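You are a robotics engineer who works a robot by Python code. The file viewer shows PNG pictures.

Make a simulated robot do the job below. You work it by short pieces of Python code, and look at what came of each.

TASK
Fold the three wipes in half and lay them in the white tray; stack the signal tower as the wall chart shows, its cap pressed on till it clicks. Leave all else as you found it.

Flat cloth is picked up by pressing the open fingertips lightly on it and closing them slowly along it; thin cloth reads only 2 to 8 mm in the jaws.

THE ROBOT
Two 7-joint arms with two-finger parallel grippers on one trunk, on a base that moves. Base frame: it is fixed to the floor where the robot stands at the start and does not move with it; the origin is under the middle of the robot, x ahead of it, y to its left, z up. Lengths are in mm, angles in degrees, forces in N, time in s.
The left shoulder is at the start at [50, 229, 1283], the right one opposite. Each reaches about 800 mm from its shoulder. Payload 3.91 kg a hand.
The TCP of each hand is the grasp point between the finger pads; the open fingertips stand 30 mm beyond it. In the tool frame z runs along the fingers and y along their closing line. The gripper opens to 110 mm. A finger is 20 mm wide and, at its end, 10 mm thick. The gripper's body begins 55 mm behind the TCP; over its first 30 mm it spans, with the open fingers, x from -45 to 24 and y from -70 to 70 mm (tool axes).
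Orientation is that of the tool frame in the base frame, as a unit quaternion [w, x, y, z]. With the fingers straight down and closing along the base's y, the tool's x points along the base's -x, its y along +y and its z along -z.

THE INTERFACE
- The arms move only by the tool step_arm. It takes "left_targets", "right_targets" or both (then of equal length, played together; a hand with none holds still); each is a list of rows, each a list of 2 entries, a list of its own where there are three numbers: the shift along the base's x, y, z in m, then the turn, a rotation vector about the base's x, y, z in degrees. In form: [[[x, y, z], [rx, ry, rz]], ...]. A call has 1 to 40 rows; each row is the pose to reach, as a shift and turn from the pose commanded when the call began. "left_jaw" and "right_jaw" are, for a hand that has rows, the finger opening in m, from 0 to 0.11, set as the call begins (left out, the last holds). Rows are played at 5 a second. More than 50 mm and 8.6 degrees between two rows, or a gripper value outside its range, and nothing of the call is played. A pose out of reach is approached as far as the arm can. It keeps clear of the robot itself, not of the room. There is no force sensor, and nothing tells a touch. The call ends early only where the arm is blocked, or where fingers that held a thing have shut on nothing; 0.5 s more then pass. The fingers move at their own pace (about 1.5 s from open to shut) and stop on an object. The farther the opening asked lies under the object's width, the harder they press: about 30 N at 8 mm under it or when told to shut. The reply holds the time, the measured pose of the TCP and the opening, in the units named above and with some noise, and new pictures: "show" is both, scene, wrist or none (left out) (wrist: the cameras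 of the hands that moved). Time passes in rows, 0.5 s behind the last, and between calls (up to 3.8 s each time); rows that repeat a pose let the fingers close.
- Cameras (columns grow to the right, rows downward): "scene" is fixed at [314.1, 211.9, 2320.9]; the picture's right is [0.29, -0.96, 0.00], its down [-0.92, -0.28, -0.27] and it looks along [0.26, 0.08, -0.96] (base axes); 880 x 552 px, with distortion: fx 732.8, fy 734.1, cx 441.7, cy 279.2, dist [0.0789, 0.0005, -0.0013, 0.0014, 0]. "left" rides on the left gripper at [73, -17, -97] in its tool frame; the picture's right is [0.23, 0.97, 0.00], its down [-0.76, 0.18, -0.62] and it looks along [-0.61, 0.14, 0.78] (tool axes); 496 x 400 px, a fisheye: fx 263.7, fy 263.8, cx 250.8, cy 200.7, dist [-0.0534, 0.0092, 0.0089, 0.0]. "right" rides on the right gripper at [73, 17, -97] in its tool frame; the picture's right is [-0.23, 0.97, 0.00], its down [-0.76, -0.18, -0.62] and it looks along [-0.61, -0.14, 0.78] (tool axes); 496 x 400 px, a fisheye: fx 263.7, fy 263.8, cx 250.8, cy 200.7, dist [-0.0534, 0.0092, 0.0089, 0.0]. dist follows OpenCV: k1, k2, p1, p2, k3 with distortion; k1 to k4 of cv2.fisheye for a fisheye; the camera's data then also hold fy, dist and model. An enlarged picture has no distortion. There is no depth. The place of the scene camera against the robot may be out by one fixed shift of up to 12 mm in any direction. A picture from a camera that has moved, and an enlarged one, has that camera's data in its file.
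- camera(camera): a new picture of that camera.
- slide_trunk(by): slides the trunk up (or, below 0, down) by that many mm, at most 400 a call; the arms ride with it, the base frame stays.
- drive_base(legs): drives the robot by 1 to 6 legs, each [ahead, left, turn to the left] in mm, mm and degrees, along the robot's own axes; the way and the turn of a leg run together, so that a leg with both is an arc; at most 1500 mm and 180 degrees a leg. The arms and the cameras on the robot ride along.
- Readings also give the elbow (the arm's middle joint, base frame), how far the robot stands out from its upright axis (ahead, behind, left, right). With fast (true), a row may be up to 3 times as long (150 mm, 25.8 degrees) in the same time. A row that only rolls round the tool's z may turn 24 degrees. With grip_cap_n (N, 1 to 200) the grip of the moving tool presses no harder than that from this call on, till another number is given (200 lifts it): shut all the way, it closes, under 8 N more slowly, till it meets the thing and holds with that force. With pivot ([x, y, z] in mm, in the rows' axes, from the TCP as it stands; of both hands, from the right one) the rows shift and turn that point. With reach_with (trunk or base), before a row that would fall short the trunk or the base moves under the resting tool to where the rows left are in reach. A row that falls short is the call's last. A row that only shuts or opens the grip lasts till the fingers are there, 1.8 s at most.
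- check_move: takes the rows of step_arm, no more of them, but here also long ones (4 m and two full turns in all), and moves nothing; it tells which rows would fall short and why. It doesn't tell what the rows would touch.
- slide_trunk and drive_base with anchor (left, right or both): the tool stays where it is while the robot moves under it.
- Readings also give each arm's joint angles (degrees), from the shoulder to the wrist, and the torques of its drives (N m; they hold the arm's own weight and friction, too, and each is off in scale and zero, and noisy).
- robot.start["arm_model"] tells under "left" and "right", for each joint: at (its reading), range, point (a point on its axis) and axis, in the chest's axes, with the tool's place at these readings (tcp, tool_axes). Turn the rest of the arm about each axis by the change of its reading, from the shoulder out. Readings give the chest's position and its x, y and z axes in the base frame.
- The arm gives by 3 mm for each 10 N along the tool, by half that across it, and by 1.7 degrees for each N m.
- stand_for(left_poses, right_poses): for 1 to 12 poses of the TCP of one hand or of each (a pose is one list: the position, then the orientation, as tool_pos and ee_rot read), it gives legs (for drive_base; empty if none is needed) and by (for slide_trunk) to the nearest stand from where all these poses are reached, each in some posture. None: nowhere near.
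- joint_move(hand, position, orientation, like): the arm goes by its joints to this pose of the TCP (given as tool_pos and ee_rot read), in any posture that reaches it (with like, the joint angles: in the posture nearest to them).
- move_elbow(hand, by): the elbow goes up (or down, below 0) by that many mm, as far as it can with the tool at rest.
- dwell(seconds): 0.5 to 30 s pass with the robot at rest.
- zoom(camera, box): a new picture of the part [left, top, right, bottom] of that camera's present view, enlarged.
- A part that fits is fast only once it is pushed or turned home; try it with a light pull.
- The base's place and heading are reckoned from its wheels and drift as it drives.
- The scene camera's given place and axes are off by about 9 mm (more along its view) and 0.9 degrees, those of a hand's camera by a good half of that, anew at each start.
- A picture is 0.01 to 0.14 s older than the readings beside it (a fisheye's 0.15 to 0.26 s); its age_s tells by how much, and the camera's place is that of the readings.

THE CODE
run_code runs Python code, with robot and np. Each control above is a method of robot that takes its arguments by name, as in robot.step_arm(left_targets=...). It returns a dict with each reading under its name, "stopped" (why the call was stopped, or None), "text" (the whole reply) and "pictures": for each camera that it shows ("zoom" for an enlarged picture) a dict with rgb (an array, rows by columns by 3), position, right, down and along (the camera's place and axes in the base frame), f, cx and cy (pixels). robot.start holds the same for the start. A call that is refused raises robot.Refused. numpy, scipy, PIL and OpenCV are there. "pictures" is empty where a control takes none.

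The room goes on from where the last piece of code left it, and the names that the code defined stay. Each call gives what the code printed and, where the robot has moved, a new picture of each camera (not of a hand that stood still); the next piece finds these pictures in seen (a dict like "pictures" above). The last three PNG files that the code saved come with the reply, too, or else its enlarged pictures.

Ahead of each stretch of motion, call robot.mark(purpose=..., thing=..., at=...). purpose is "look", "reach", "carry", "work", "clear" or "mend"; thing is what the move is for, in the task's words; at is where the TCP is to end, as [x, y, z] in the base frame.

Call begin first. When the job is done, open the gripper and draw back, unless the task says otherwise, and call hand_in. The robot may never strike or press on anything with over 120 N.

Request:
begin()

```text
The code runs in /workdir/runs/start0.
time_s: 0.0
left_tool_pos: [369.5, 188.1, 919.2]
left_ee_rot: [0.003, 0.004, 1.0, -0.001]
left_gripper_width: 110.0
left_joint angles: [38.4, 45.4, -61.9, 114.2, 54.0, -92.2, 58.6]
left_joint torques: [9.4, 2.53, 3.63, 2.62, -0.15, -0.02, -0.04]
left_elbow: [199.9, 437.9, 1107.9]
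right_tool_pos: [371.8, -180.5, 992.0]
right_ee_rot: [-0.001, -0.004, 1.0, 0.001]
right_gripper_width: 110.0
right_joint angles: [32.2, 36.3, -41.1, 119.7, 52.7, -113.6, 55.0]
right_joint torques: [8.75, 2.42, 4.38, 3.07, 0.09, -0.04, -0.01]
right_elbow: [199.9, -402.0, 1072.9]
trunk travel left (down, up): [-503.0, 0.0]
robot x, y, heading: [-2.5, 3.3, 0.1]
stands out: [420.0, 300.0, 510.0, 480.0]
chest position: [0.1, 0.1, 1283.1]
chest axes: [[1.0, 0.0, 0.0], [0.0, 1.0, 0.0], [0.0, 0.0, 1.0]]
at 0 s; pictures: scene, right, left
```

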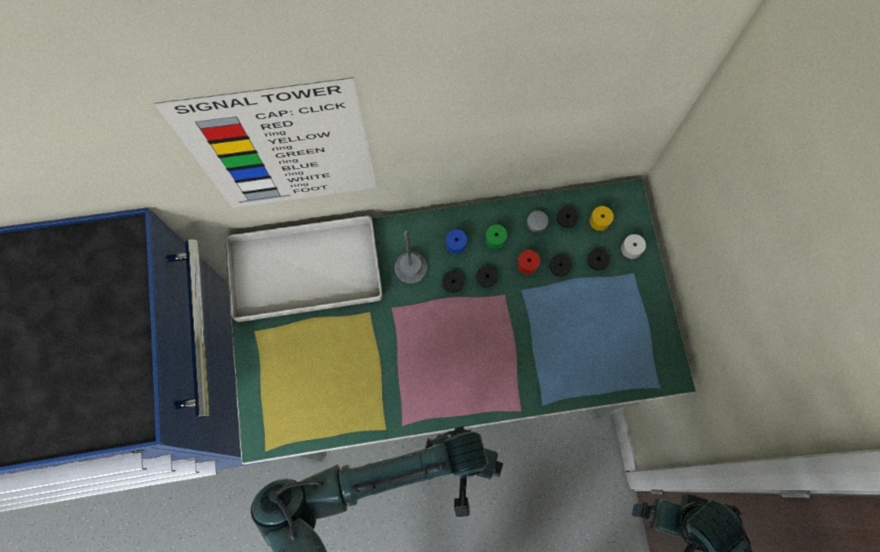

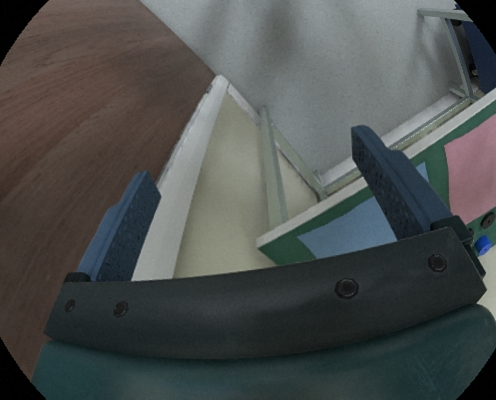

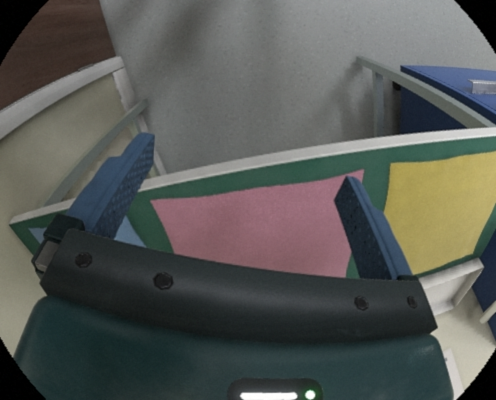

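```python
print(robot.start.keys())
for k,v in robot.start.items():
    if k not in('pictures','text'): print(k, v)
for c,p in robot.start['pictures'].items():
    print(c, {k:v for k,v in p.items() if k!='rgb'})
z1=robot.zoom(camera='scene', box=[140,60,400,220])
z2=robot.zoom(camera='scene', box=[380,180,670,310])
z3=robot.zoom(camera='scene', box=[380,210,520,310])
print({k:v for k,v in z2['pictures']['zoom'].items() if k!='rgb'}, z2['pictures']['zoom']['rgb'].shape)
```

```text
dict_keys(['stopped', 'text', 'time_s', 'left_tool_pos', 'left_ee_rot', 'left_gripper_width', 'left_joint angles', 'left_joint torques', 'left_elbow', 'right_tool_pos', 'right_ee_rot', 'right_gripper_width', 'right_joint angles', 'right_joint torques', 'right_elbow', 'trunk travel left (down, up)', 'robot x, y, heading', 'stands out', 'chest position', 'chest axes', 'pictures', 'arm_model'])
stopped None
time_s 0.0
left_tool_pos [369.5, 188.1, 919.2]
left_ee_rot [0.003, 0.004, 1.0, -0.001]
left_gripper_width 110.0
left_joint angles [38.4, 45.4, -61.9, 114.2, 54.0, -92.2, 58.6]
left_joint torques [9.4, 2.53, 3.63, 2.62, -0.15, -0.02, -0.04]
left_elbow [199.9, 437.9, 1107.9]
right_tool_pos [371.8, -180.5, 992.0]
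right_ee_rot [-0.001, -0.004, 1.0, 0.001]
right_gripper_width 110.0
right_joint angles [32.2, 36.3, -41.1, 119.7, 52.7, -113.6, 55.0]
right_joint torques [8.75, 2.42, 4.38, 3.07, 0.09, -0.04, -0.01]
right_elbow [199.9, -402.0, 1072.9]
trunk travel left (down, up) [-503.0, 0.0]
robot x, y, heading [-2.5, 3.3, 0.1]
stands out [420.0, 300.0, 510.0, 480.0]
chest position [0.1, 0.1, 1283.1]
chest axes [[1.0, 0.0, 0.0], [0.0, 1.0, 0.0], [0.0, 0.0, 1.0]]
arm_model {'left': {'at': [38.36, 45.44, -61.94, 114.18, 53.99, -92.19, 58.56], 'range': [[-66.0, 170.0], [-23.0, 147.0], [-147.0, 147.0], [2.0, 144.0], [-164.0, 164.0], [-115.0, 115.0], [-172.0, 172.0]], 'point': [[50.0, 164.6, 0.0], [50.0, 229.0, 0.0], [90.5, 295.3, -51.2], [200.2, 437.5, -174.6], [263.7, 363.2, -182.2], [368.6, 188.4, -173.7], [368.9, 188.4, -228.7]], 'axis': [[0.0, -1.0, 0.0], [0.7841, 0.0, 0.6206], [-0.4354, -0.7126, 0.5501], [-0.484, -0.33, -0.8105], [-0.5142, 0.8567, -0.0418], [-0.8573, -0.5147, -0.004], [-0.0053, 0.0011, 1.0]], 'slides': [False, False, False, False, False, False, False], 'tcp': [369.6, 188.2, -363.7], 'tool_axes': [[-1.0, 0.008, -0.0053], [0.008, 1.0, -0.001], [0.0053, -0.0011, -1.0]]}, 'right': {'at': [32.17, 36.28, -41.07, 119.71, 52.75, -113.6, 54.96], 'range': [[-66.0, 170.0], [-23.0, 147.0], [-147.0, 147.0], [2.0, 144.0], [-164.0, 164.0], [-115.0, 115.0], [-172.0, 172.0]], 'point': [[50.0, -164.6, 0.0], [50.0, -229.0, 0.0], [89.9, -284.0, -63.5], [199.9, -401.8, -210.1], [265.8, -334.6, -182.8], [372.2, -180.9, -101.0], [372.1, -180.8, -156.0]], 'axis': [[0.0, -1.0, 0.0], [-0.8465, 0.0, -0.5324], [0.4292, -0.5917, -0.6824], [0.3187, -0.6077, 0.7274], [0.5214, 0.7533, 0.4009], [0.823, -0.5681, -0.003], [-0.0021, 0.0021, -1.0]], 'slides': [False, False, False, False, False, False, False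], 'tcp': [371.8, -180.5, -291.0], 'tool_axes': [[-1.0, -0.0074, 0.0021], [-0.0074, 1.0, 0.0021], [-0.0021, 0.0021, -1.0]]}}
scene {'position': array([ 314.1,  211.9, 2320.9]), 'right': array([ 0.2889, -0.9574,  0.    ]), 'down': array([-0.9207, -0.2778, -0.2741]), 'along': array([ 0.2624,  0.0792, -0.9617]), 'f': 732.8, 'cx': 441.7, 'cy': 279.2, 'fy': 734.1, 'dist': array([ 0.0789,  0.0005, -0.0013,  0.0014,  0.    ]), 'model': 'radial', 'age_s': 0.095}
right {'position': array([ 298.8, -163.9, 1089.3]), 'right': array([0.2187, 0.9758, 0.001 ]), 'down': array([ 0.7643, -0.172 ,  0.6214]), 'along': array([ 0.6066, -0.1353, -0.7834]), 'f': 263.7, 'cx': 250.8, 'cy': 200.7, 'fy': 263.8, 'dist': array([-0.0534,  0.0092,  0.0089,  0.    ]), 'model': 'fisheye', 'age_s': 0.222}
left {'position': array([ 295.8,  171.7, 1016.5]), 'right': array([-0.2206,  0.9753, -0.0032]), 'down': array([0.7593, 0.1739, 0.627 ]), 'along': array([ 0.6121,  0.1359, -0.779 ]), 'f': 263.7, 'cx': 250.8, 'cy': 200.7, 'fy': 263.8, 'dist': array([-0.0534,  0.0092,  0.0089,  0.    ]), 'model': 'fisheye', 'age_s': 0.223}
{'position': array([ 314.1,  211.9, 2320.9]), 'right': array([ 0.2889, -0.9574,  0.    ]), 'down': array([-0.9207, -0.2778, -0.2741]), 'along': array([ 0.2624,  0.0792, -0.9617]), 'f': 2239.5, 'cx': 188.4, 'cy': 378.1, 'age_s': 0.095} (548, 880, 3)
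at 0 s; pictures: 002_zoom.png, 003_zoom.png, 004_zoom.png
```

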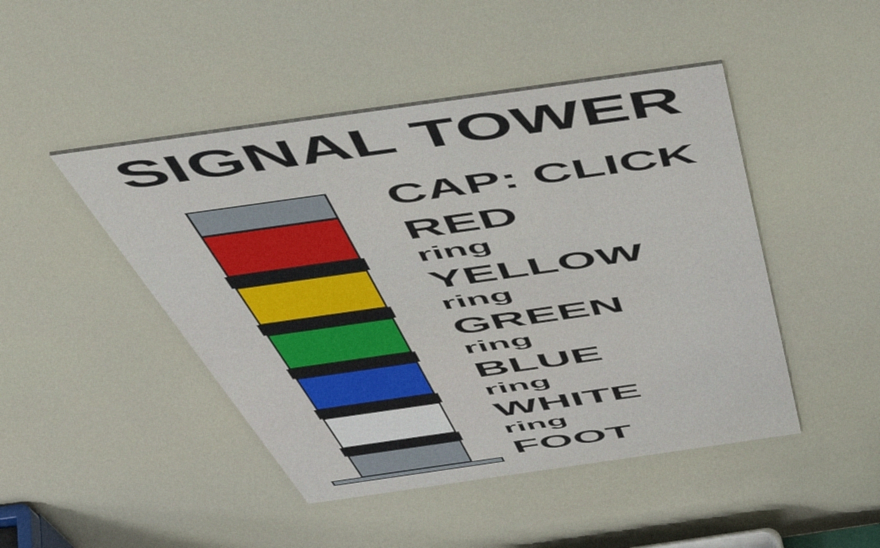

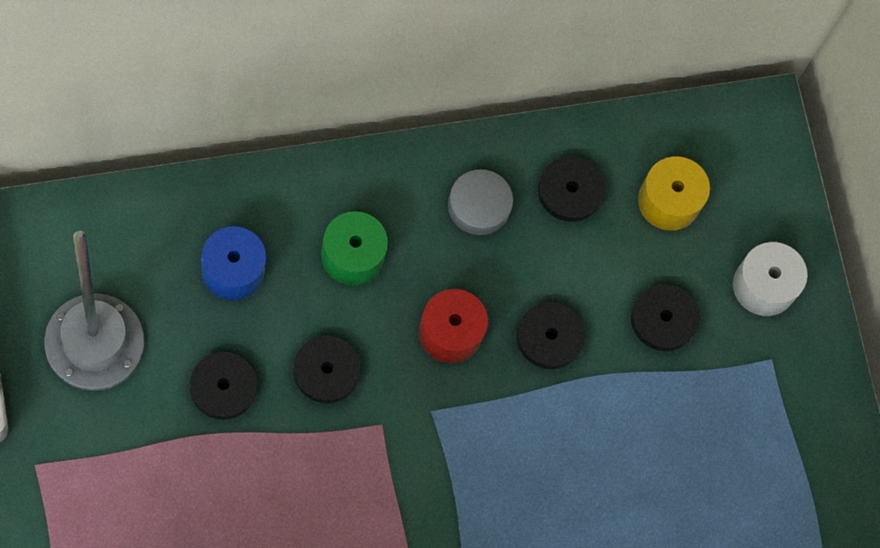

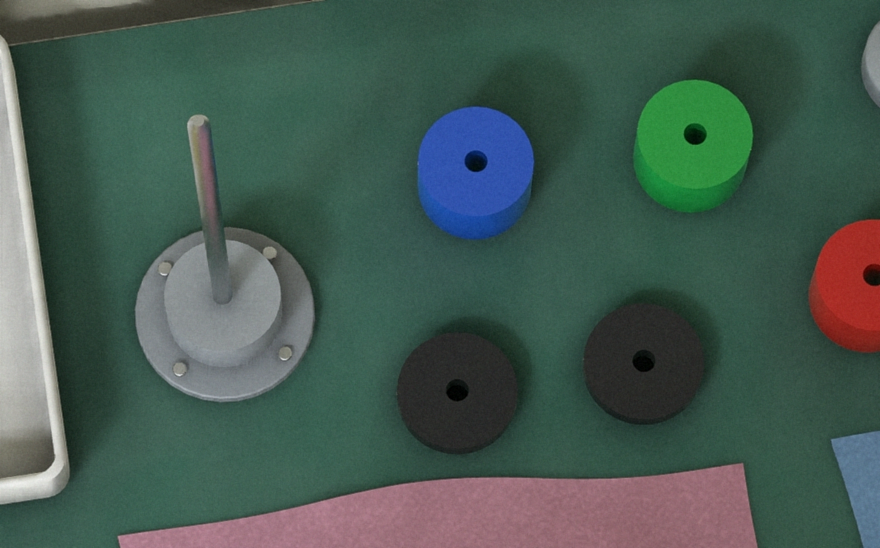

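```python
import cv2, numpy as np
from PIL import Image
from scipy.spatial.transform import Rotation as Rot
np.set_printoptions(precision=2, suppress=True)
def camR(p):
    R=np.stack([p['right'],p['down'],p['along']],1).astype(float)
    U,S,Vt=np.linalg.svd(R); return U@Vt
def ray(p,u,v):
    K=np.array([[p['f'],0,p['cx']],[0,p.get('fy',p['f']),p['cy']],[0,0,1.]])
    pt=np.array([[[u,v]]],float)
    m=p.get('model')
    if m=='fisheye':
        x=(u-p['cx'])/p['f']; y=(v-p['cy'])/p['fy']; td=np.hypot(x,y); k=p['dist']; th=td
        for _ in range(30):
            f=th*(1+k[0]*th**2+k[1]*th**4+k[2]*th**6+k[3]*th**8)-td
            df=1+3*k[0]*th**2+5*k[1]*th**4+7*k[2]*th**6+9*k[3]*th**8
            th-=f/df
        d=np.array([np.sin(th)*x/max(td,1e-9),np.sin(th)*y/max(td,1e-9),np.cos(th)])
    elif m=='radial':
        n=cv2.undistortPoints(pt,K,np.array(p['dist'],float))[0,0]; d=np.array([n[0],n[1],1])
    else:
        d=np.array([(u-p['cx'])/p['f'],(v-p['cy'])/p.get('fy',p['f']),1])
    d=camR(p)@d
    return np.array(p['position'],float), d/np.linalg.norm(d)
def onz(p,u,v,z):
    o,d=ray(p,u,v); return o+d*(z-o[2])/d[2]
def proj(p,X):
    X=np.atleast_2d(np.array(X,float)); c=(X-p['position'])@camR(p)
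    m=p.get('model'); fy=p.get('fy',p['f'])
    if m=='fisheye':
        r=np.hypot(c[:,0],c[:,1]); th=np.arctan2(r,c[:,2]); k=p['dist']
        td=th*(1+k[0]*th**2+k[1]*th**4+k[2]*th**6+k[3]*th**8)
        x=c[:,0]/np.maximum(r,1e-9)*td; y=c[:,1]/np.maximum(r,1e-9)*td
    else:
        x=c[:,0]/c[:,2]; y=c[:,1]/c[:,2]
        if m=='radial':
            k1,k2,p1,p2,k3=p['dist']; r2=x*x+y*y; s=1+k1*r2+k2*r2**2+k3*r2**3
            x,y=x*s+2*p1*x*y+p2*(r2+2*x*x), y*s+p1*(r2+2*y*y)+2*p2*x*y
    return np.stack([p['f']*x+p['cx'],fy*y+p['cy']],1)
def tri(rays):
    A=np.zeros((3,3));b=np.zeros(3)
    for o,d in rays:
        M=np.eye(3)-np.outer(d,d);A+=M;b+=M@o
    X=np.linalg.solve(A,b)
    return X,[round(float(np.linalg.norm(np.cross(X-o,d))),1) for o,d in rays]
def zm(cam,box):
    return robot.zoom(camera=cam,box=[int(b) for b in box])['pictures']['zoom']
def save(img,name):
    Image.fromarray(np.ascontiguousarray(img)).save(name)
S0=robot.start['pictures']
zA=zm('scene',[220,200,470,480])
zB=zm('left',[120,120,496,330])
zC=zm('right',[240,80,496,290])
for z in (zA,zB,zC): print({k:v for k,v in z.items() if k!='rgb'}, z['rgb'].shape)
```

```text
{'position': array([ 314.1,  211.9, 2320.9]), 'right': array([ 0.29, -0.96,  0.  ]), 'down': array([-0.92, -0.28, -0.27]), 'along': array([ 0.26,  0.08, -0.96]), 'f': 1443.7, 'cx': 629.1, 'cy': 155.4, 'age_s': 0.095} (548, 880, 3)
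{'position': array([ 295.8,  171.7, 1016.5]), 'right': array([-0.22,  0.98, -0.  ]), 'down': array([0.76, 0.17, 0.63]), 'along': array([ 0.61,  0.14, -0.78]), 'f': 214.6, 'cx': 132.1, 'cy': 205.9, 'age_s': 0.223} (496, 496, 3)
{'position': array([ 298.8, -163.9, 1089.3]), 'right': array([0.22, 0.98, 0.  ]), 'down': array([ 0.76, -0.17,  0.62]), 'along': array([ 0.61, -0.14, -0.78]), 'f': 291.5, 'cx': 12.7, 'cy': 284.3, 'age_s': 0.222} (496, 496, 3)
at 0 s; pictures: 005_zoom.png, 006_zoom.png, 007_zoom.png
```

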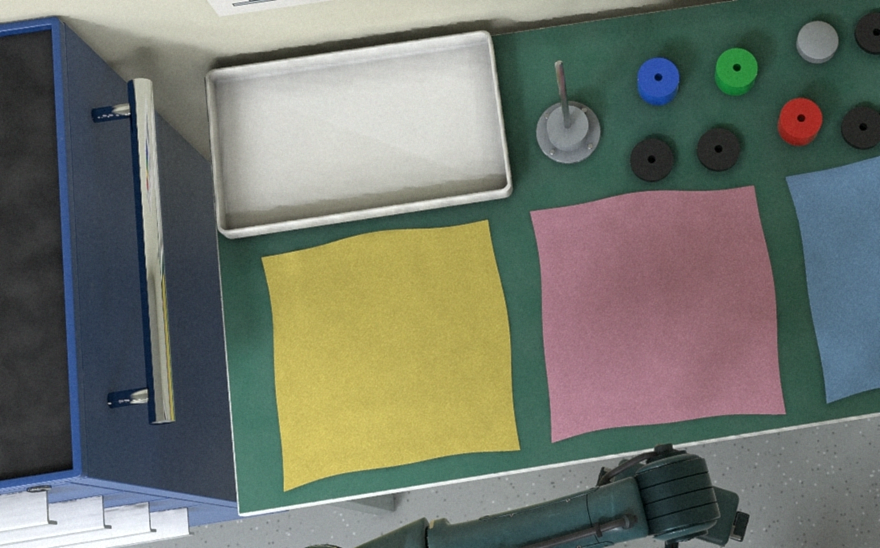

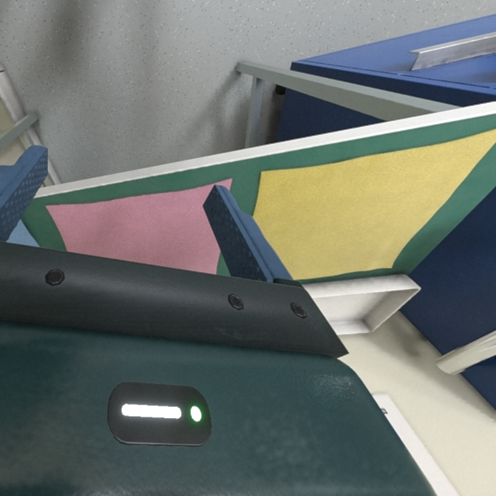

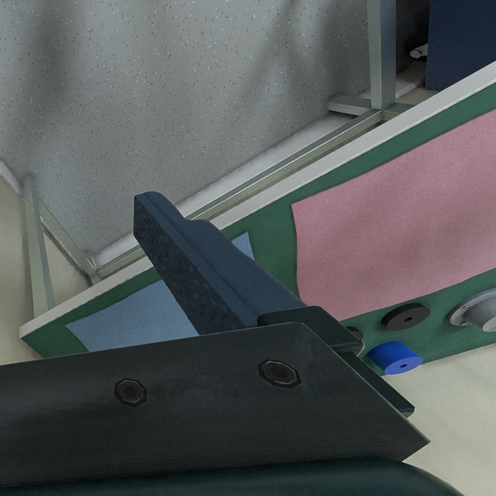

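```python
sc=S0['scene']
pts={
'pinkNL':[ray(zA,552,442),ray(zB,232,179)],
'pinkNR':[ray(zA,786,414),ray(zB,46,205),ray(zC,291,203)],
'yelNR':[ray(zA,520,450),ray(zB,261,171)],
'blueNL':[ray(zA,827,403),ray(zC,248,232)],
'blueNR':[ray(sc,659.5,387.5),ray(zC,65,325)],
'pinkFR':[ray(zA,754,186),ray(zC,320,325)],
}
for k,r in pts.items(): print(k,*tri(r))
print(tri([ray(zB,46,205),ray(zC,291,203)]))
print('ring', tri([ray(zA,652,160),ray(zC,409,319)]))
print('blue', tri([ray(zA,659,77),ray(zC,405,365)]))
```

```text
pinkNL [410.32 326.56 781.2 ] [1.3, 1.3]
pinkNR [499.68 100.03 787.78] [9.9, 3.2, 10.7]
yelNR [392.39 356.21 780.65] [1.6, 1.6]
blueNL [526.39  64.9  785.27] [8.4, 8.4]
blueNR [ 641.2 -160.1  774.4] [3.7, 3.7]
pinkFR [725.49 207.34 787.36] [16.5, 16.5]
(array([488.87,  99.07, 794.76]), [3.9, 3.9])
ring (array([722.88, 318.17, 795.92]), [11.2, 11.2])
blue (array([809.69, 337.81, 816.81]), [12.5, 12.5])
at 0 s; pictures: none, as the robot has not moved
```

```python
H=783
def P(p,u,v,z=None): return onz(p,u,v,H if z is None else z)
zD=zm('scene',[480,160,720,420])
print(zD['f'],zD['cx'],zD['cy'])
for n,(u,v) in dict(tNL=(243,462),tNR=(695,391),tFR=(643,176)).items(): print(n,P(sc,u,v))
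for n,(u,v) in dict(yNL=(284,491),yNR=(520,450),yFR=(488,220),yFL=(262,258),pNL=(552,442),pNR=(786,414),pFR=(754,186),pFL=(530,212),bNL=(827,403),bFL=(786,177),foot=(568,132)).items(): print(n,P(zA,u,v))
for n,(u,v) in dict(trNL=(222,238),trNR=(512,196),trFR=(490,30),trFL=(206,73)).items(): print(n,P(zA,u,v,H+40))
Z2=z2['pictures']['zoom'];Z3=z3['pictures']['zoom']
for n,(u,v,h) in dict(blue=(234,257,36),green=(356,242,36),red=(455,320,36),yellow=(678,187,36),white=(775,273,36),cap=(481,199,18),r1=(223,384,10),r2=(327,368,10),r3=(551,334,10),r4=(666,316,10),r5=(572,187,10),bFR=(772,360,0)).items(): print(n,P(Z2,u,v,H+h))
full=robot.camera(camera='scene')['pictures']['scene']
save(cv2.resize(full['rgb'],None,fx=1.6,fy=1.6,interpolation=cv2.INTER_CUBIC),'full.png')
save(zD['rgb'],'d.png')
zE=zm('scene',[560,330,880,552]); save(zE['rgb'],'e.png')
```

```text
1552.6 108.4 251.2
tNL [250.43 612.31 783.  ]
tNR [ 654.92 -232.19  783.  ]
tFR [1095.57  -25.83  783.  ]
yNL [283.1  577.04 783.  ]
yNR [393.74 355.24 783.  ]
yFR [618.81 465.06 783.  ]
yFL [507.71 686.64 783.  ]
pNL [411.27 325.67 783.  ]
pNR [510.19  98.37 783.  ]
pFR [739.91 196.77 783.  ]
pFL [640.65 423.85 783.  ]
bNL [533.8   59.91 783.  ]
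bFL [760.   165.71 783.  ]
foot [740.01 411.46 783.  ]
trNL [510.68 722.64 823.  ]
trNR [643.35 442.18 823.  ]
trFR [816.46 524.24 823.  ]
trFL [678.73 806.62 823.  ]
blue [818.62 330.42 819.  ]
green [854.41 250.72 819.  ]
red [818.64 168.52 819.  ]
yellow [960.96  41.59 819.  ]
white [917.62 -39.04 819.  ]
cap [918.61 173.61 801.  ]
r1 [733.92 312.98 793.  ]
r2 [766.58 245.62 793.  ]
r3 [837.05  99.51 793.  ]
r4 [873.86  24.1  793.  ]
r5 [949.89 112.43 793.  ]
bFR [867.28 -57.45 783.  ]
at 0 s; pictures: full.png, d.png, e.png
```

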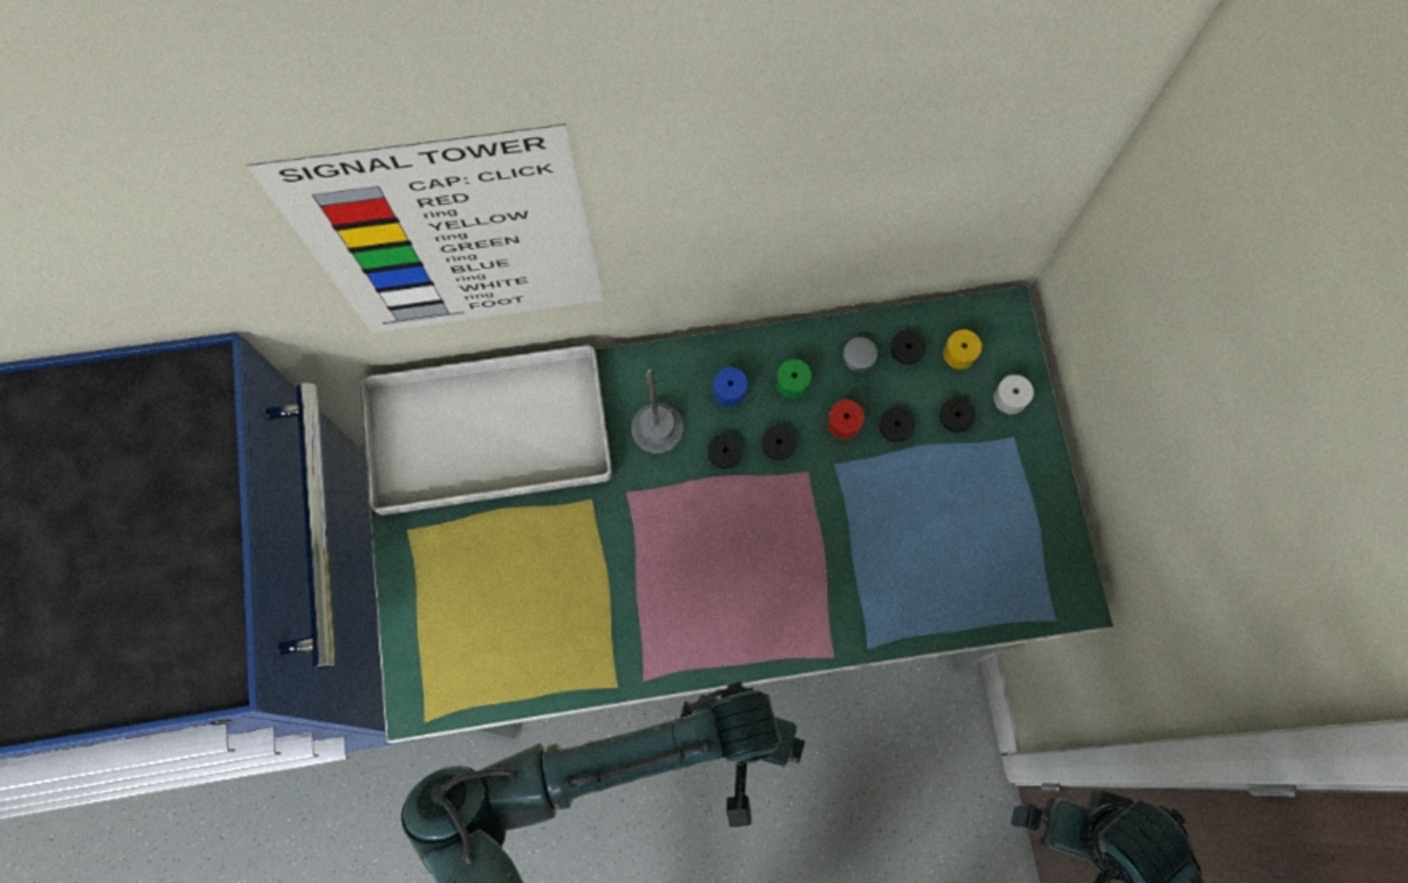

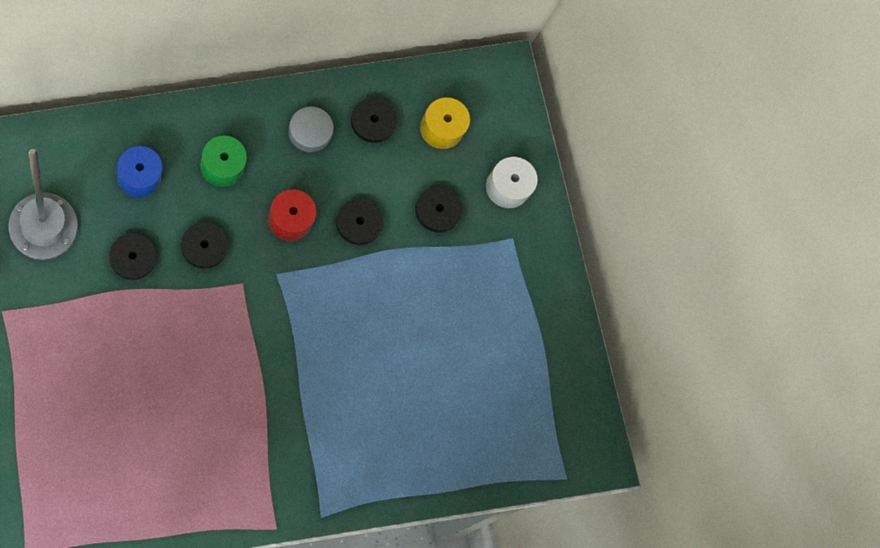

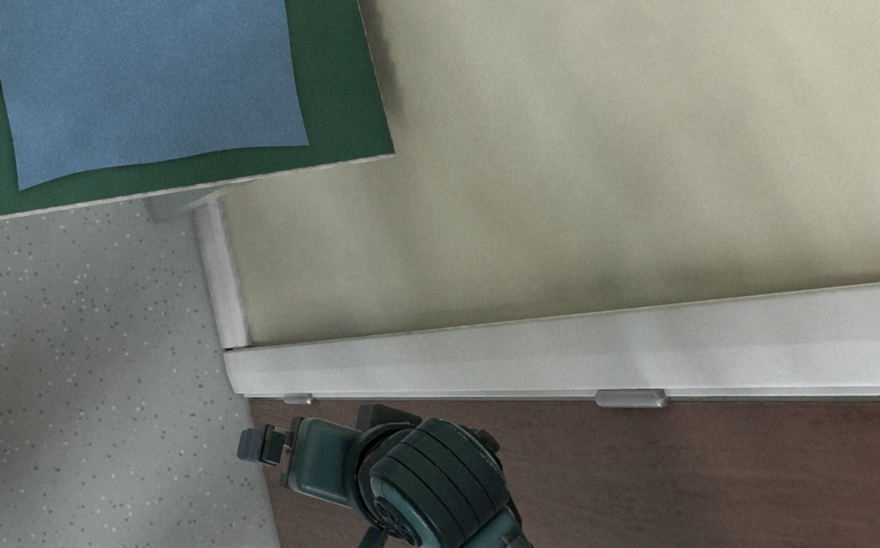

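```python
TH=np.degrees(np.arctan2(654.92-250.43,612.31+232.19)); print('TH',TH)
ca,sa=np.cos(np.radians(TH)),np.sin(np.radians(TH))
RT=np.array([[ca,-sa,0],[sa,ca,0],[0,0,1]])
def T(X): return np.array(X,float)@RT      # base -> table axes (A ahead, L left)
def B(X): return np.array(X,float)@RT.T
def onA(p,u,v,A):
    o,d=ray(p,u,v);o=T(o);d=T(d);return o+d*(A-o[0])/d[0]
def onL(p,u,v,L):
    o,d=ray(p,u,v);o=T(o);d=T(d);return o+d*(L-o[1])/d[1]
for n,(u,v) in dict(tNL=(243,462),tNR=(695,391),tFR=(643,176)).items(): print(n,T(P(sc,u,v)))
print('base seen?',proj(sc,[[300,0,200],[200,0,200],[150,0,200],[200,200,200],[150,250,200]]))
for u in (300,400,500,600): print('bottom edge',u,onz(sc,u,551,0),onz(sc,u,551,250))
print('left foot', T(tri([ray(zB,238,66),ray(zC,328,105)])[0]), T(onz(zB,238,66,30)),T(onz(zC,328,105,30)), T(onz(zA,398,510,20)))
print('right foot', T(onz(zC,26,178,30)), T(onz(zD,470,535,20)), T(onz(S0['left'],147,100,30)))
print('wall base right', T(onz(zE,196,230,0)),T(onz(zE,225,350,0)),T(onz(zE,247,400,0)),T(onz(zE,283,545,0)))
print('cab top back', onA(sc,150,209,985))
for z in (950,1000,1050): print(z,'cab top front',T(onz(sc,158,443,z)),'handle',T(onz(sc,209,415,z-50)),T(onz(sc,198,240,z-50)))
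print('cab bottom', T(onz(zB,292,62,100)), T(onz(zC,428,88,100)))
for k in('left','right'): print(k,'elbow',T(robot.start[k+'_elbow']),'tcp',T(robot.start[k+'_tool_pos']))
for u,v in((760,5),(700,90),(652,170)): print('corner',onA(sc,u,v,995), onA(sc,u,v,1005))
zF=zm('left',[300,20,496,180]); zG=zm('scene',[0,180,300,520]); zH=zm('scene',[220,200,400,330])
```

```text
TH 25.593013654701167
tNL [490.36 444.05 783.  ]
tNR [ 490.36 -492.32  783.  ]
tFR [ 976.92 -496.56  783.  ]
base seen? [[514.58 518.57]
 [505.01 556.56]
 [500.13 576.05]
 [433.9  533.25]
 [410.82 546.56]]
bottom edge 300 [ 30.2  562.96   0.  ] [ 60.78 525.15 250.  ]
bottom edge 400 [113.78 280.53   0.  ] [135.36 273.14 250.  ]
bottom edge 500 [199.48  -1.92   0.  ] [211.82  21.11 250.  ]
bottom edge 600 [ 286.61 -282.28    0.  ] [ 289.57 -229.04  250.  ]
left foot [441.76  73.97 683.63] [527.62 401.06  30.  ] [907.84 418.15  30.  ] [513.31 396.2   20.  ]
right foot [ 505.56 -456.43   30.  ] [ 514.7  -502.14   20.  ] [ 512.02 -446.2    30.  ]
wall base right [ 492.14 -503.38   -0.  ] [ 344.55 -507.16    0.  ] [ 282.72 -520.65    0.  ] [ 113.4  -525.87    0.  ]
cab top back [985.   538.56 963.5 ]
950 cab top front [535.67 549.23 950.  ] handle [577.94 471.34 900.  ] [932.22 470.15 900.  ]
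1000 cab top front [ 529.81  531.22 1000.  ] handle [570.8  456.71 950.  ] [912.61 455.56 950.  ]
1050 cab top front [ 523.94  513.21 1050.  ] handle [ 563.65  442.07 1000.  ] [ 893.    440.97 1000.  ]
cab bottom [544.43 560.43 100.  ] [986.53 598.18 100.  ]
left elbow [ 369.45  308.58 1107.9 ] tcp [414.5   10.03 919.2 ]
right elbow [   6.63 -448.91 1072.9 ] tcp [ 257.35 -323.4   992.  ]
corner [ 995.   -521.47 1351.58] [1005.   -530.77 1335.95]
corner [ 995.   -514.87 1114.39] [1005.   -524.07 1094.94]
corner [ 995.   -526.14  765.35] [1005.   -535.52  740.26]
at 0 s; pictures: 011_zoom.png, 012_zoom.png, 013_zoom.png
```

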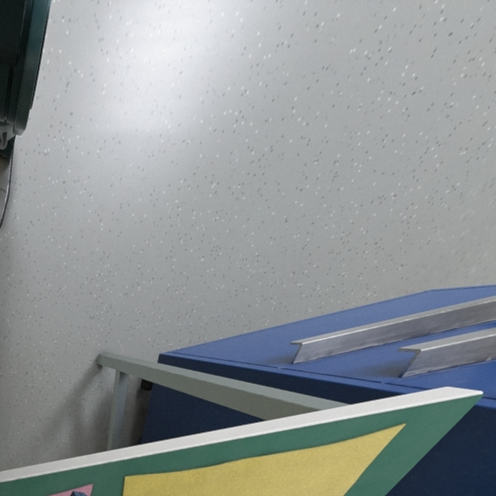

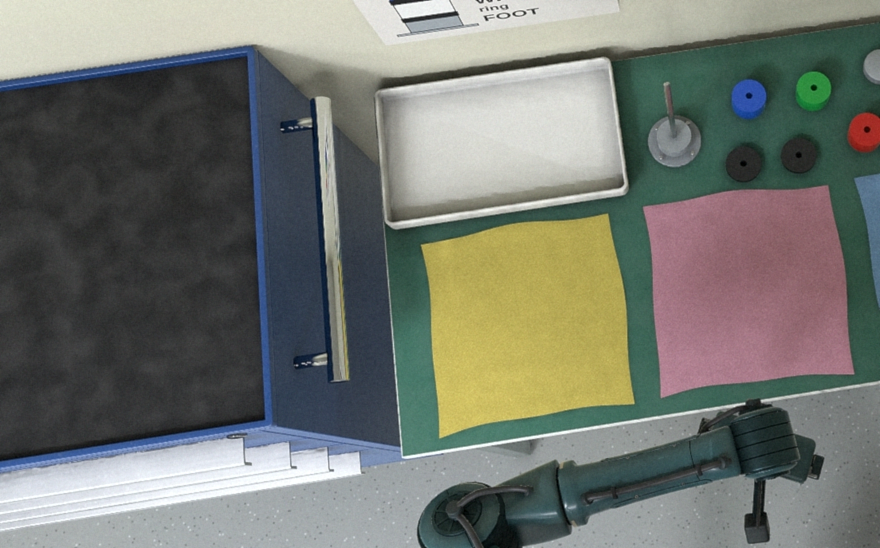

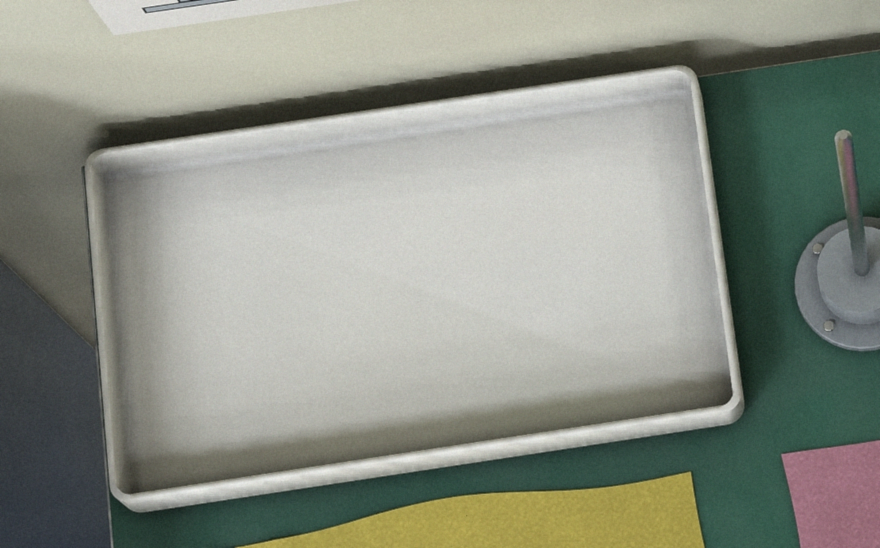

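```python
def qR(q): return Rot.from_quat([q[1],q[2],q[3],q[0]]).as_matrix()
def tool2base(r,h,pts): return np.array(r[h+'_tool_pos'])+np.atleast_2d(np.array(pts,float))@qR(r[h+'_ee_rot']).T
def mark(img,uv,col=(255,0,0),rad=3):
    img=np.ascontiguousarray(img).copy()
    for u,v in uv:
        if abs(u)<5000 and abs(v)<5000: cv2.circle(img,(int(round(u*16)),int(round(v*16))),rad*16,col,1,cv2.LINE_AA,4)
    return img
r0=robot.start
tips=[[x,y,30] for x in(-10,10) for y in(-55,55,-65,65)]
ims=[];ZF={}
for h,boxes in (('left',[[90,115,180,205],[310,160,400,250]]),('right',[[95,155,185,245],[325,110,415,200]])):
    row=[]
    for i,b in enumerate(boxes):
        z=zm(h,b); ZF[h,i]=z
        row.append(mark(z['rgb'],proj(z,tool2base(r0,h,tips))))
        print(h,i,z['f'],proj(z,tool2base(r0,h,tips)).round(0).tolist())
    ims.append(np.hstack(row))
save(ims[0],'fl.png');save(ims[1],'fr.png')
a=zm('scene',[400,410,540,530]);b=zm('scene',[620,470,760,552])
save(np.vstack([a['rgb'],b['rgb']]),'hands.png')
```

```text
left 0 1036.7 [[383.0, 281.0], [1114.0, 424.0], [309.0, 266.0], [1173.0, 436.0], [382.0, 147.0], [1173.0, 316.0], [301.0, 130.0], [1236.0, 329.0]]
left 1 1153.7 [[-708.0, 41.0], [105.0, 201.0], [-791.0, 25.0], [171.0, 214.0], [-709.0, -108.0], [170.0, 80.0], [-800.0, -127.0], [241.0, 95.0]]
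right 0 1126.9 [[421.0, 229.0], [1217.0, 75.0], [356.0, 242.0], [1298.0, 59.0], [356.0, 111.0], [1218.0, -71.0], [287.0, 126.0], [1307.0, -90.0]]
right 1 1008.7 [[-618.0, 447.0], [95.0, 309.0], [-676.0, 458.0], [167.0, 295.0], [-676.0, 341.0], [96.0, 178.0], [-738.0, 354.0], [175.0, 161.0]]
at 0 s; pictures: fl.png, fr.png, hands.png
```

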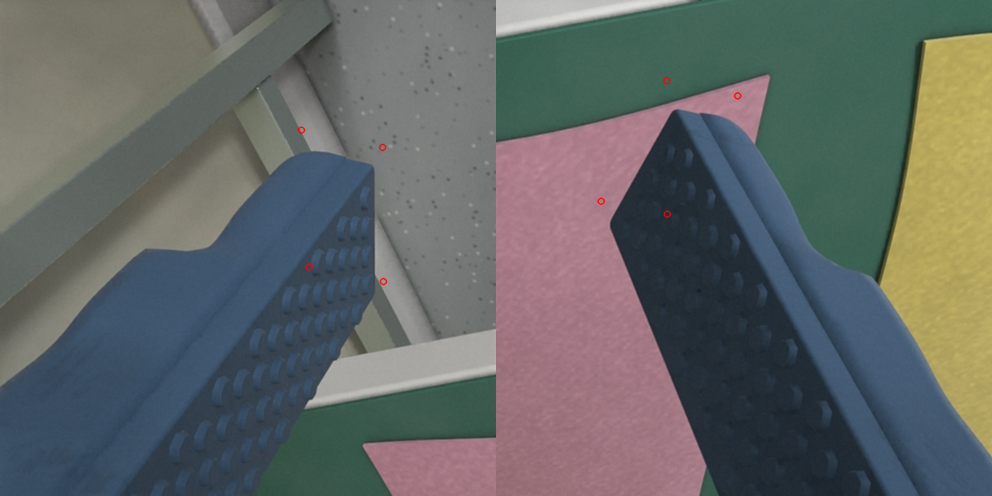

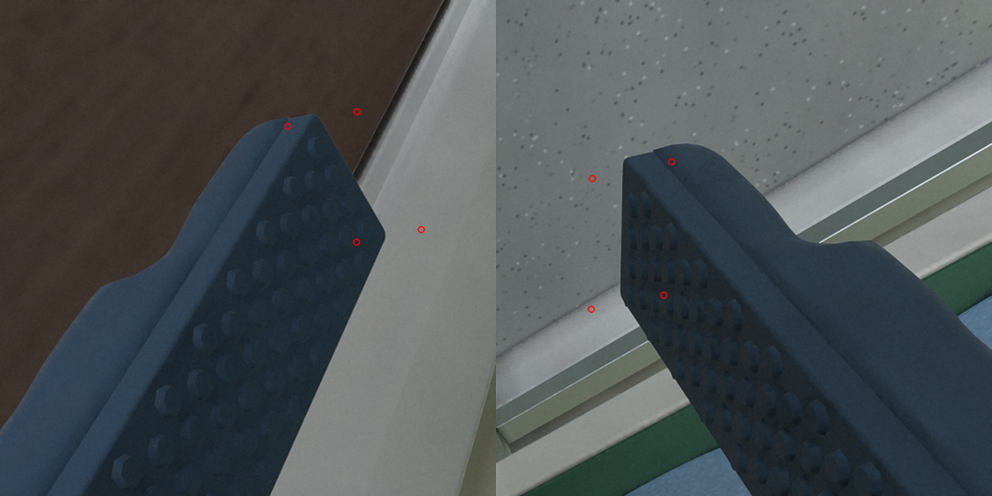

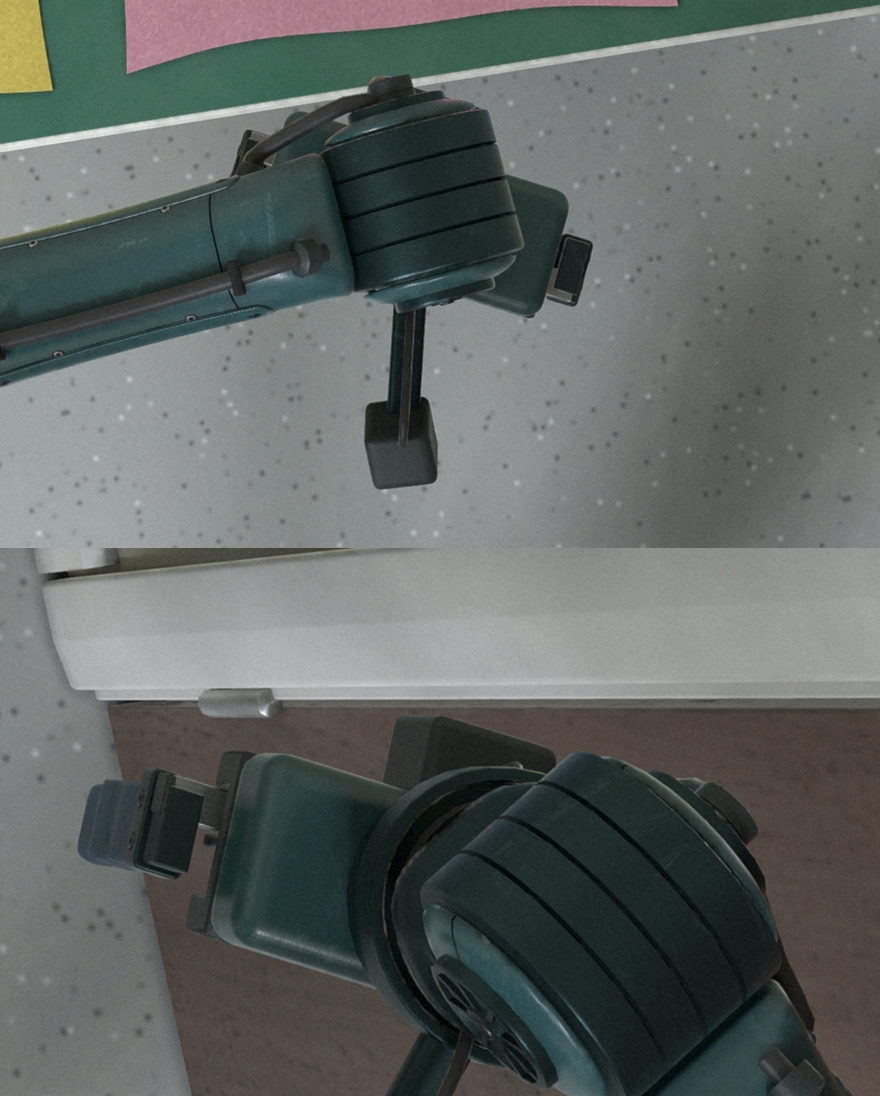

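```python
from scipy.optimize import least_squares
CAL={'left':np.zeros(6),'right':np.zeros(6)}
def corr(p,r,h,c=None):
    c=CAL[h] if c is None else c
    Rt=qR(r[h+'_ee_rot']); q=dict(p)
    dR=Rt@Rot.from_rotvec(np.radians(c[3:6])).as_matrix()@Rt.T
    R=dR@camR(p)
    q['position']=np.array(p['position'])+Rt@c[:3]; q['right'],q['down'],q['along']=R[:,0],R[:,1],R[:,2]
    return q
FOBS={'left':[(ZF['left',0],r0,(10,-55,30),(374.5,165)),(ZF['left',0],r0,(-10,-55,30),(375.5,298)),(ZF['left',1],r0,(10,55,30),(181,108)),(ZF['left',1],r0,(-10,55,30),(112.5,225))],
'right':[(ZF['right',0],r0,(10,-55,30),(315,113)),(ZF['right',0],r0,(-10,-55,30),(386.5,237)),(ZF['right',1],r0,(10,55,30),(127,157)),(ZF['right',1],r0,(-10,55,30),(124,298))]}
def fitcal(h):
    def res(c):
        e=[]
        for p,r,X,uv in FOBS[h]:
            X=np.array(X,float); X[1]+=np.sign(X[1])*c[6]
            e+=list((proj(corr(p,r,h,c),tool2base(r,h,X))[0]-uv)/1.5)
        return np.r_[e,c[:3]/3,c[3:6]/0.35,c[6]/0.7]
    s=least_squares(res,np.zeros(7)); print(h,s.x,s.fun.round(1)); return s.x[:6]
for h in CAL: CAL[h]=fitcal(h)
cB=corr(zB,r0,'left');cC=corr(zC,r0,'right')
for k,r in {'pinkNL':[ray(zA,552,442),ray(cB,232,179)],'pinkNR':[ray(zA,786,414),ray(cB,46,205),ray(cC,291,203)],'pinkNR2':[ray(cB,46,205),ray(cC,291,203)],'yelNR':[ray(zA,520,450),ray(cB,261,171)],'trayNL':[ray(zA,220,236),ray(cB,421,288)],'handle far':[ray(zG,321,97),ray(cB,440,365)]}.items():
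    X,e=tri(r); print(k,T(X),e)
print('brackets',onL(zG,283,127,545),onL(zG,296,362,545))
for z in (880,900,920): print(z,T(onz(zG,330,98,z)),T(onz(zG,349,380,z)),T(onz(zG,329,382,z)))
REF={'yellow':zm('scene',[240,295,400,465]),'pink':zm('scene',[375,280,535,440]),'blue':zm('scene',[510,260,675,420]),'tray':zH,'parts':Z2,'foot':zm('scene',[370,215,460,295])}
def outline(p,name,z=None):
    hsv=cv2.cvtColor(p['rgb'],cv2.COLOR_RGB2HSV).astype(int); h_,s_,v_=hsv[...,0],hsv[...,1],hsv[...,2]
    m={'yellow':(h_>18)&(h_<36)&(s_>100),'pink':((h_>155)|(h_<5))&(s_>35)&(s_<150),'blue':(h_>98)&(h_<112)&(s_>60)&(s_<170)&(v_>60)}[name].astype(np.uint8)
    m=cv2.morphologyEx(m,cv2.MORPH_OPEN,np.ones((3,3),np.uint8))
    c=max(cv2.findContours(m,cv2.RETR_EXTERNAL,cv2.CHAIN_APPROX_NONE)[0],key=cv2.contourArea)[:,0]
    return np.array([T(onz(p,u,v,H if z is None else z)) for u,v in c[::3]])
OUT={}
for n in('yellow','pink','blue'):
    o=outline(REF[n],n); OUT[n]=o
    M=cv2.moments(o[:,:2].astype(np.float32)); c=np.array([M['m10'],M['m01']])/M['m00']
    cs=[o[np.argmax(o[:,0]*a+o[:,1]*b),:2] for a,b in((-1,1),(-1,-1),(1,-1),(1,1))]
    print(n,'centre',c,'side',np.sqrt(M['m00']),'corners',np.round(cs).tolist())
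    for dl in(-82,82):
        s=o[abs(o[:,1]-c[1]-dl)<4]; print('  at',dl,s[:,0].min().round(),s[:,0].max().round(),((s[:,0].min()+s[:,0].max())/2).round(1))
save(REF['foot']['rgb'],'foot.png')
```

```text
left [ 1.57 -0.58  2.85  0.16 -0.04 -0.28  0.74] [ 0.1 -0.1 -0.   0.3 -0.4 -0.8  0.3  0.6  0.5 -0.2  0.9  0.5 -0.1 -0.8
  1.1]
right [-5.05 -0.55  7.14 -0.24 -0.02  0.33  1.25] [-0.1 -0.3  0.3 -0.1 -0.1  0.3 -0.1  0.1 -1.7 -0.2  2.4 -0.7 -0.1  0.9
  1.8]
pinkNL [511.33 118.13 775.03] [2.0, 2.0]
pinkNR [ 495.73 -127.9   782.71] [7.8, 3.3, 7.7]
pinkNR2 [ 487.21 -125.16  788.59] [2.0, 2.0]
yelNR [507.76 152.8  774.65] [2.5, 2.5]
trayNL [778.36 435.42 812.43] [0.4, 0.4]
handle far [941.43 487.44 882.91] [0.2, 0.2]
brackets [916.94 545.   860.37] [614.25 545.   860.9 ]
880 [939.37 477.18 880.  ] [580.07 477.3  880.  ] [581.36 501.03 880.  ]
900 [931.54 471.33 900.  ] [577.22 471.45 900.  ] [578.49 494.84 900.  ]
920 [923.7  465.47 920.  ] [574.37 465.59 920.  ] [575.63 488.66 920.  ]
yellow centre [636.66 272.67] side 246.91528262940602 corners [[505.0, 397.0], [510.0, 152.0], [758.0, 153.0], [756.0, 399.0]]
  at -82 514.0 758.0 636.2
  at 82 513.0 757.0 635.0
pink centre [636.31 -15.56] side 247.09818852048338 corners [[512.0, 116.0], [504.0, -130.0], [753.0, -141.0], [761.0, 105.0]]
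  at -82 508.0 754.0 631.2
  at 82 517.0 761.0 639.1
blue centre [ 636.65 -303.59] side 246.87254807605206 corners [[508.0, -177.0], [508.0, -422.0], [757.0, -426.0], [757.0, -180.0]]
  at -82 512.0 757.0 634.4
  at 82 514.0 758.0 636.2
at 0 s; pictures: foot.png
```

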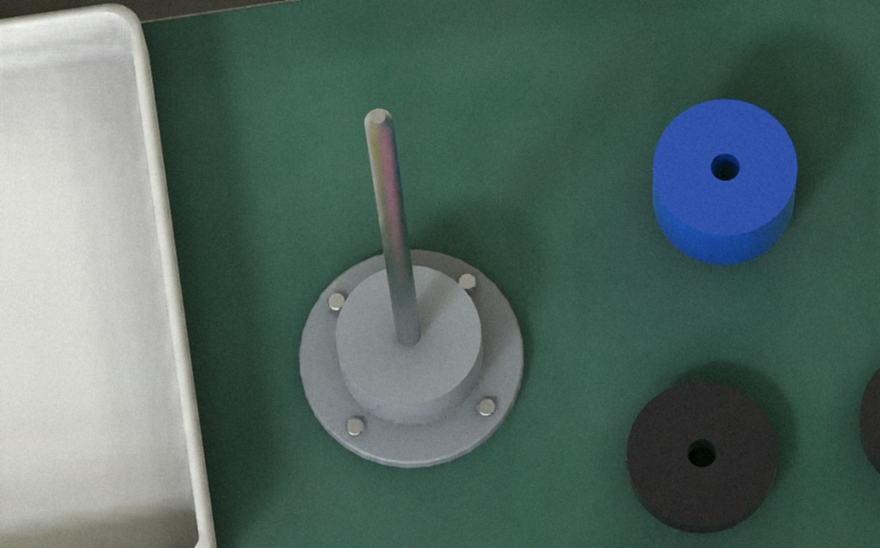

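```python
R0=np.array([[-1,0,0],[0,1,0],[0,0,-1.]])
def Rz(a): return Rot.from_euler('z',a,degrees=True).as_matrix()
def Ry(a): return Rot.from_euler('y',a,degrees=True).as_matrix()
def ori(yaw=0,tilt=0,lean=0):
    # yaw against the table, tilt: fingers point ahead along the hand's heading, lean: fingers point along the table's A
    return RT@Ry(-lean)@Rz(yaw)@Ry(-tilt)@R0
def quat(R):
    q=Rot.from_matrix(R).as_quat(); return [float(q[3]),float(q[0]),float(q[1]),float(q[2])]
CMD={}
LAST={'r':r0}
def sync(r,hands=('left','right')):
    for h in hands: CMD[h]=(np.array(r[h+'_tool_pos'],float),qR(r[h+'_ee_rot']))
def rep(r):
    LAST['r']=r
    print('t',r['time_s'],'stopped',r['stopped'],'base',r['robot x, y, heading'],'chest',T(r['chest position']).round(0),'out',r['stands out'])
    for h in('left','right'):
        p=np.array(r[h+'_tool_pos']); e=Rot.from_matrix(qR(r[h+'_ee_rot'])@CMD[h][1].T).as_rotvec()
        print(' ',h,T(p).round(1),'err',T(p-CMD[h][0]).round(1),np.degrees(T(e)).round(1),'w',r[h+'_gripper_width'],'elbow',T(r[h+'_elbow']).round(0),'q',np.round(r[h+'_joint angles']).tolist(),'tq',r[h+'_joint torques'])
sync(r0)
robot.mark(purpose='reach',thing='blue wipe',at=B([635,-303,880]).round().tolist())
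d=B([270,42,0])
r=robot.drive_base(legs=[[float(d[0]),float(d[1]),0]])
sync(r); rep(r); print(r['text'])
```

```text
t 6.4 stopped stopped in leg 1: the robot was blocked (the scanner: something stands in the base's way); the commanded pose is now the measured one base [206.0, 142.1, -0.1] chest [ 248.   38. 1283.] out [420.0, 300.0, 510.0, 480.0]
  left [662.9  49.  919.3] err [0. 0. 0.] [0. 0. 0.] w 110.0 elbow [ 618.  347. 1108.] q [38.0, 45.0, -62.0, 114.0, 54.0, -92.0, 59.0] tq [9.3, 2.57, 3.48, 2.75, -0.14, -0.02, -0.01]
  right [ 505.9 -284.7  992. ] err [0. 0. 0.] [0. 0. 0.] w 110.0 elbow [ 256. -411. 1073.] q [32.0, 36.0, -41.0, 120.0, 53.0, -114.0, 55.0] tq [8.81, 2.53, 4.34, 3.49, 0.08, -0.04, -0.03]
time_s: 6.4
left_tool_pos: [576.7, 330.6, 919.3]
left_ee_rot: [0.003, 0.003, 1.0, -0.001]
left_gripper_width: 110.0
left_joint angles: [38.4, 45.4, -61.9, 114.2, 54.0, -92.2, 58.6]
left_joint torques: [9.3, 2.57, 3.48, 2.75, -0.14, -0.02, -0.01]
left_elbow: [406.9, 580.0, 1108.0]
right_tool_pos: [579.2, -38.2, 992.0]
right_ee_rot: [-0.001, -0.004, 1.0, 0.001]
right_gripper_width: 110.0
right_joint angles: [32.2, 36.3, -41.1, 119.7, 52.7, -113.6, 55.0]
right_joint torques: [8.81, 2.53, 4.34, 3.49, 0.08, -0.04, -0.03]
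right_elbow: [407.9, -260.1, 1073.2]
trunk travel left (down, up): [-503.0, 0.0]
robot x, y, heading: [206.0, 142.1, -0.1]
stands out: [420.0, 300.0, 510.0, 480.0]
chest position: [207.4, 141.7, 1283.1]
chest axes: [[1.0, 0.0014, 0.0], [-0.0014, 1.0, 0.0], [0.0, 0.0, 1.0]]
stopped in leg 1: the robot was blocked (the scanner: something stands in the base's way); the commanded pose is now the measured one
at 6 s; pictures: scene, right, left
```

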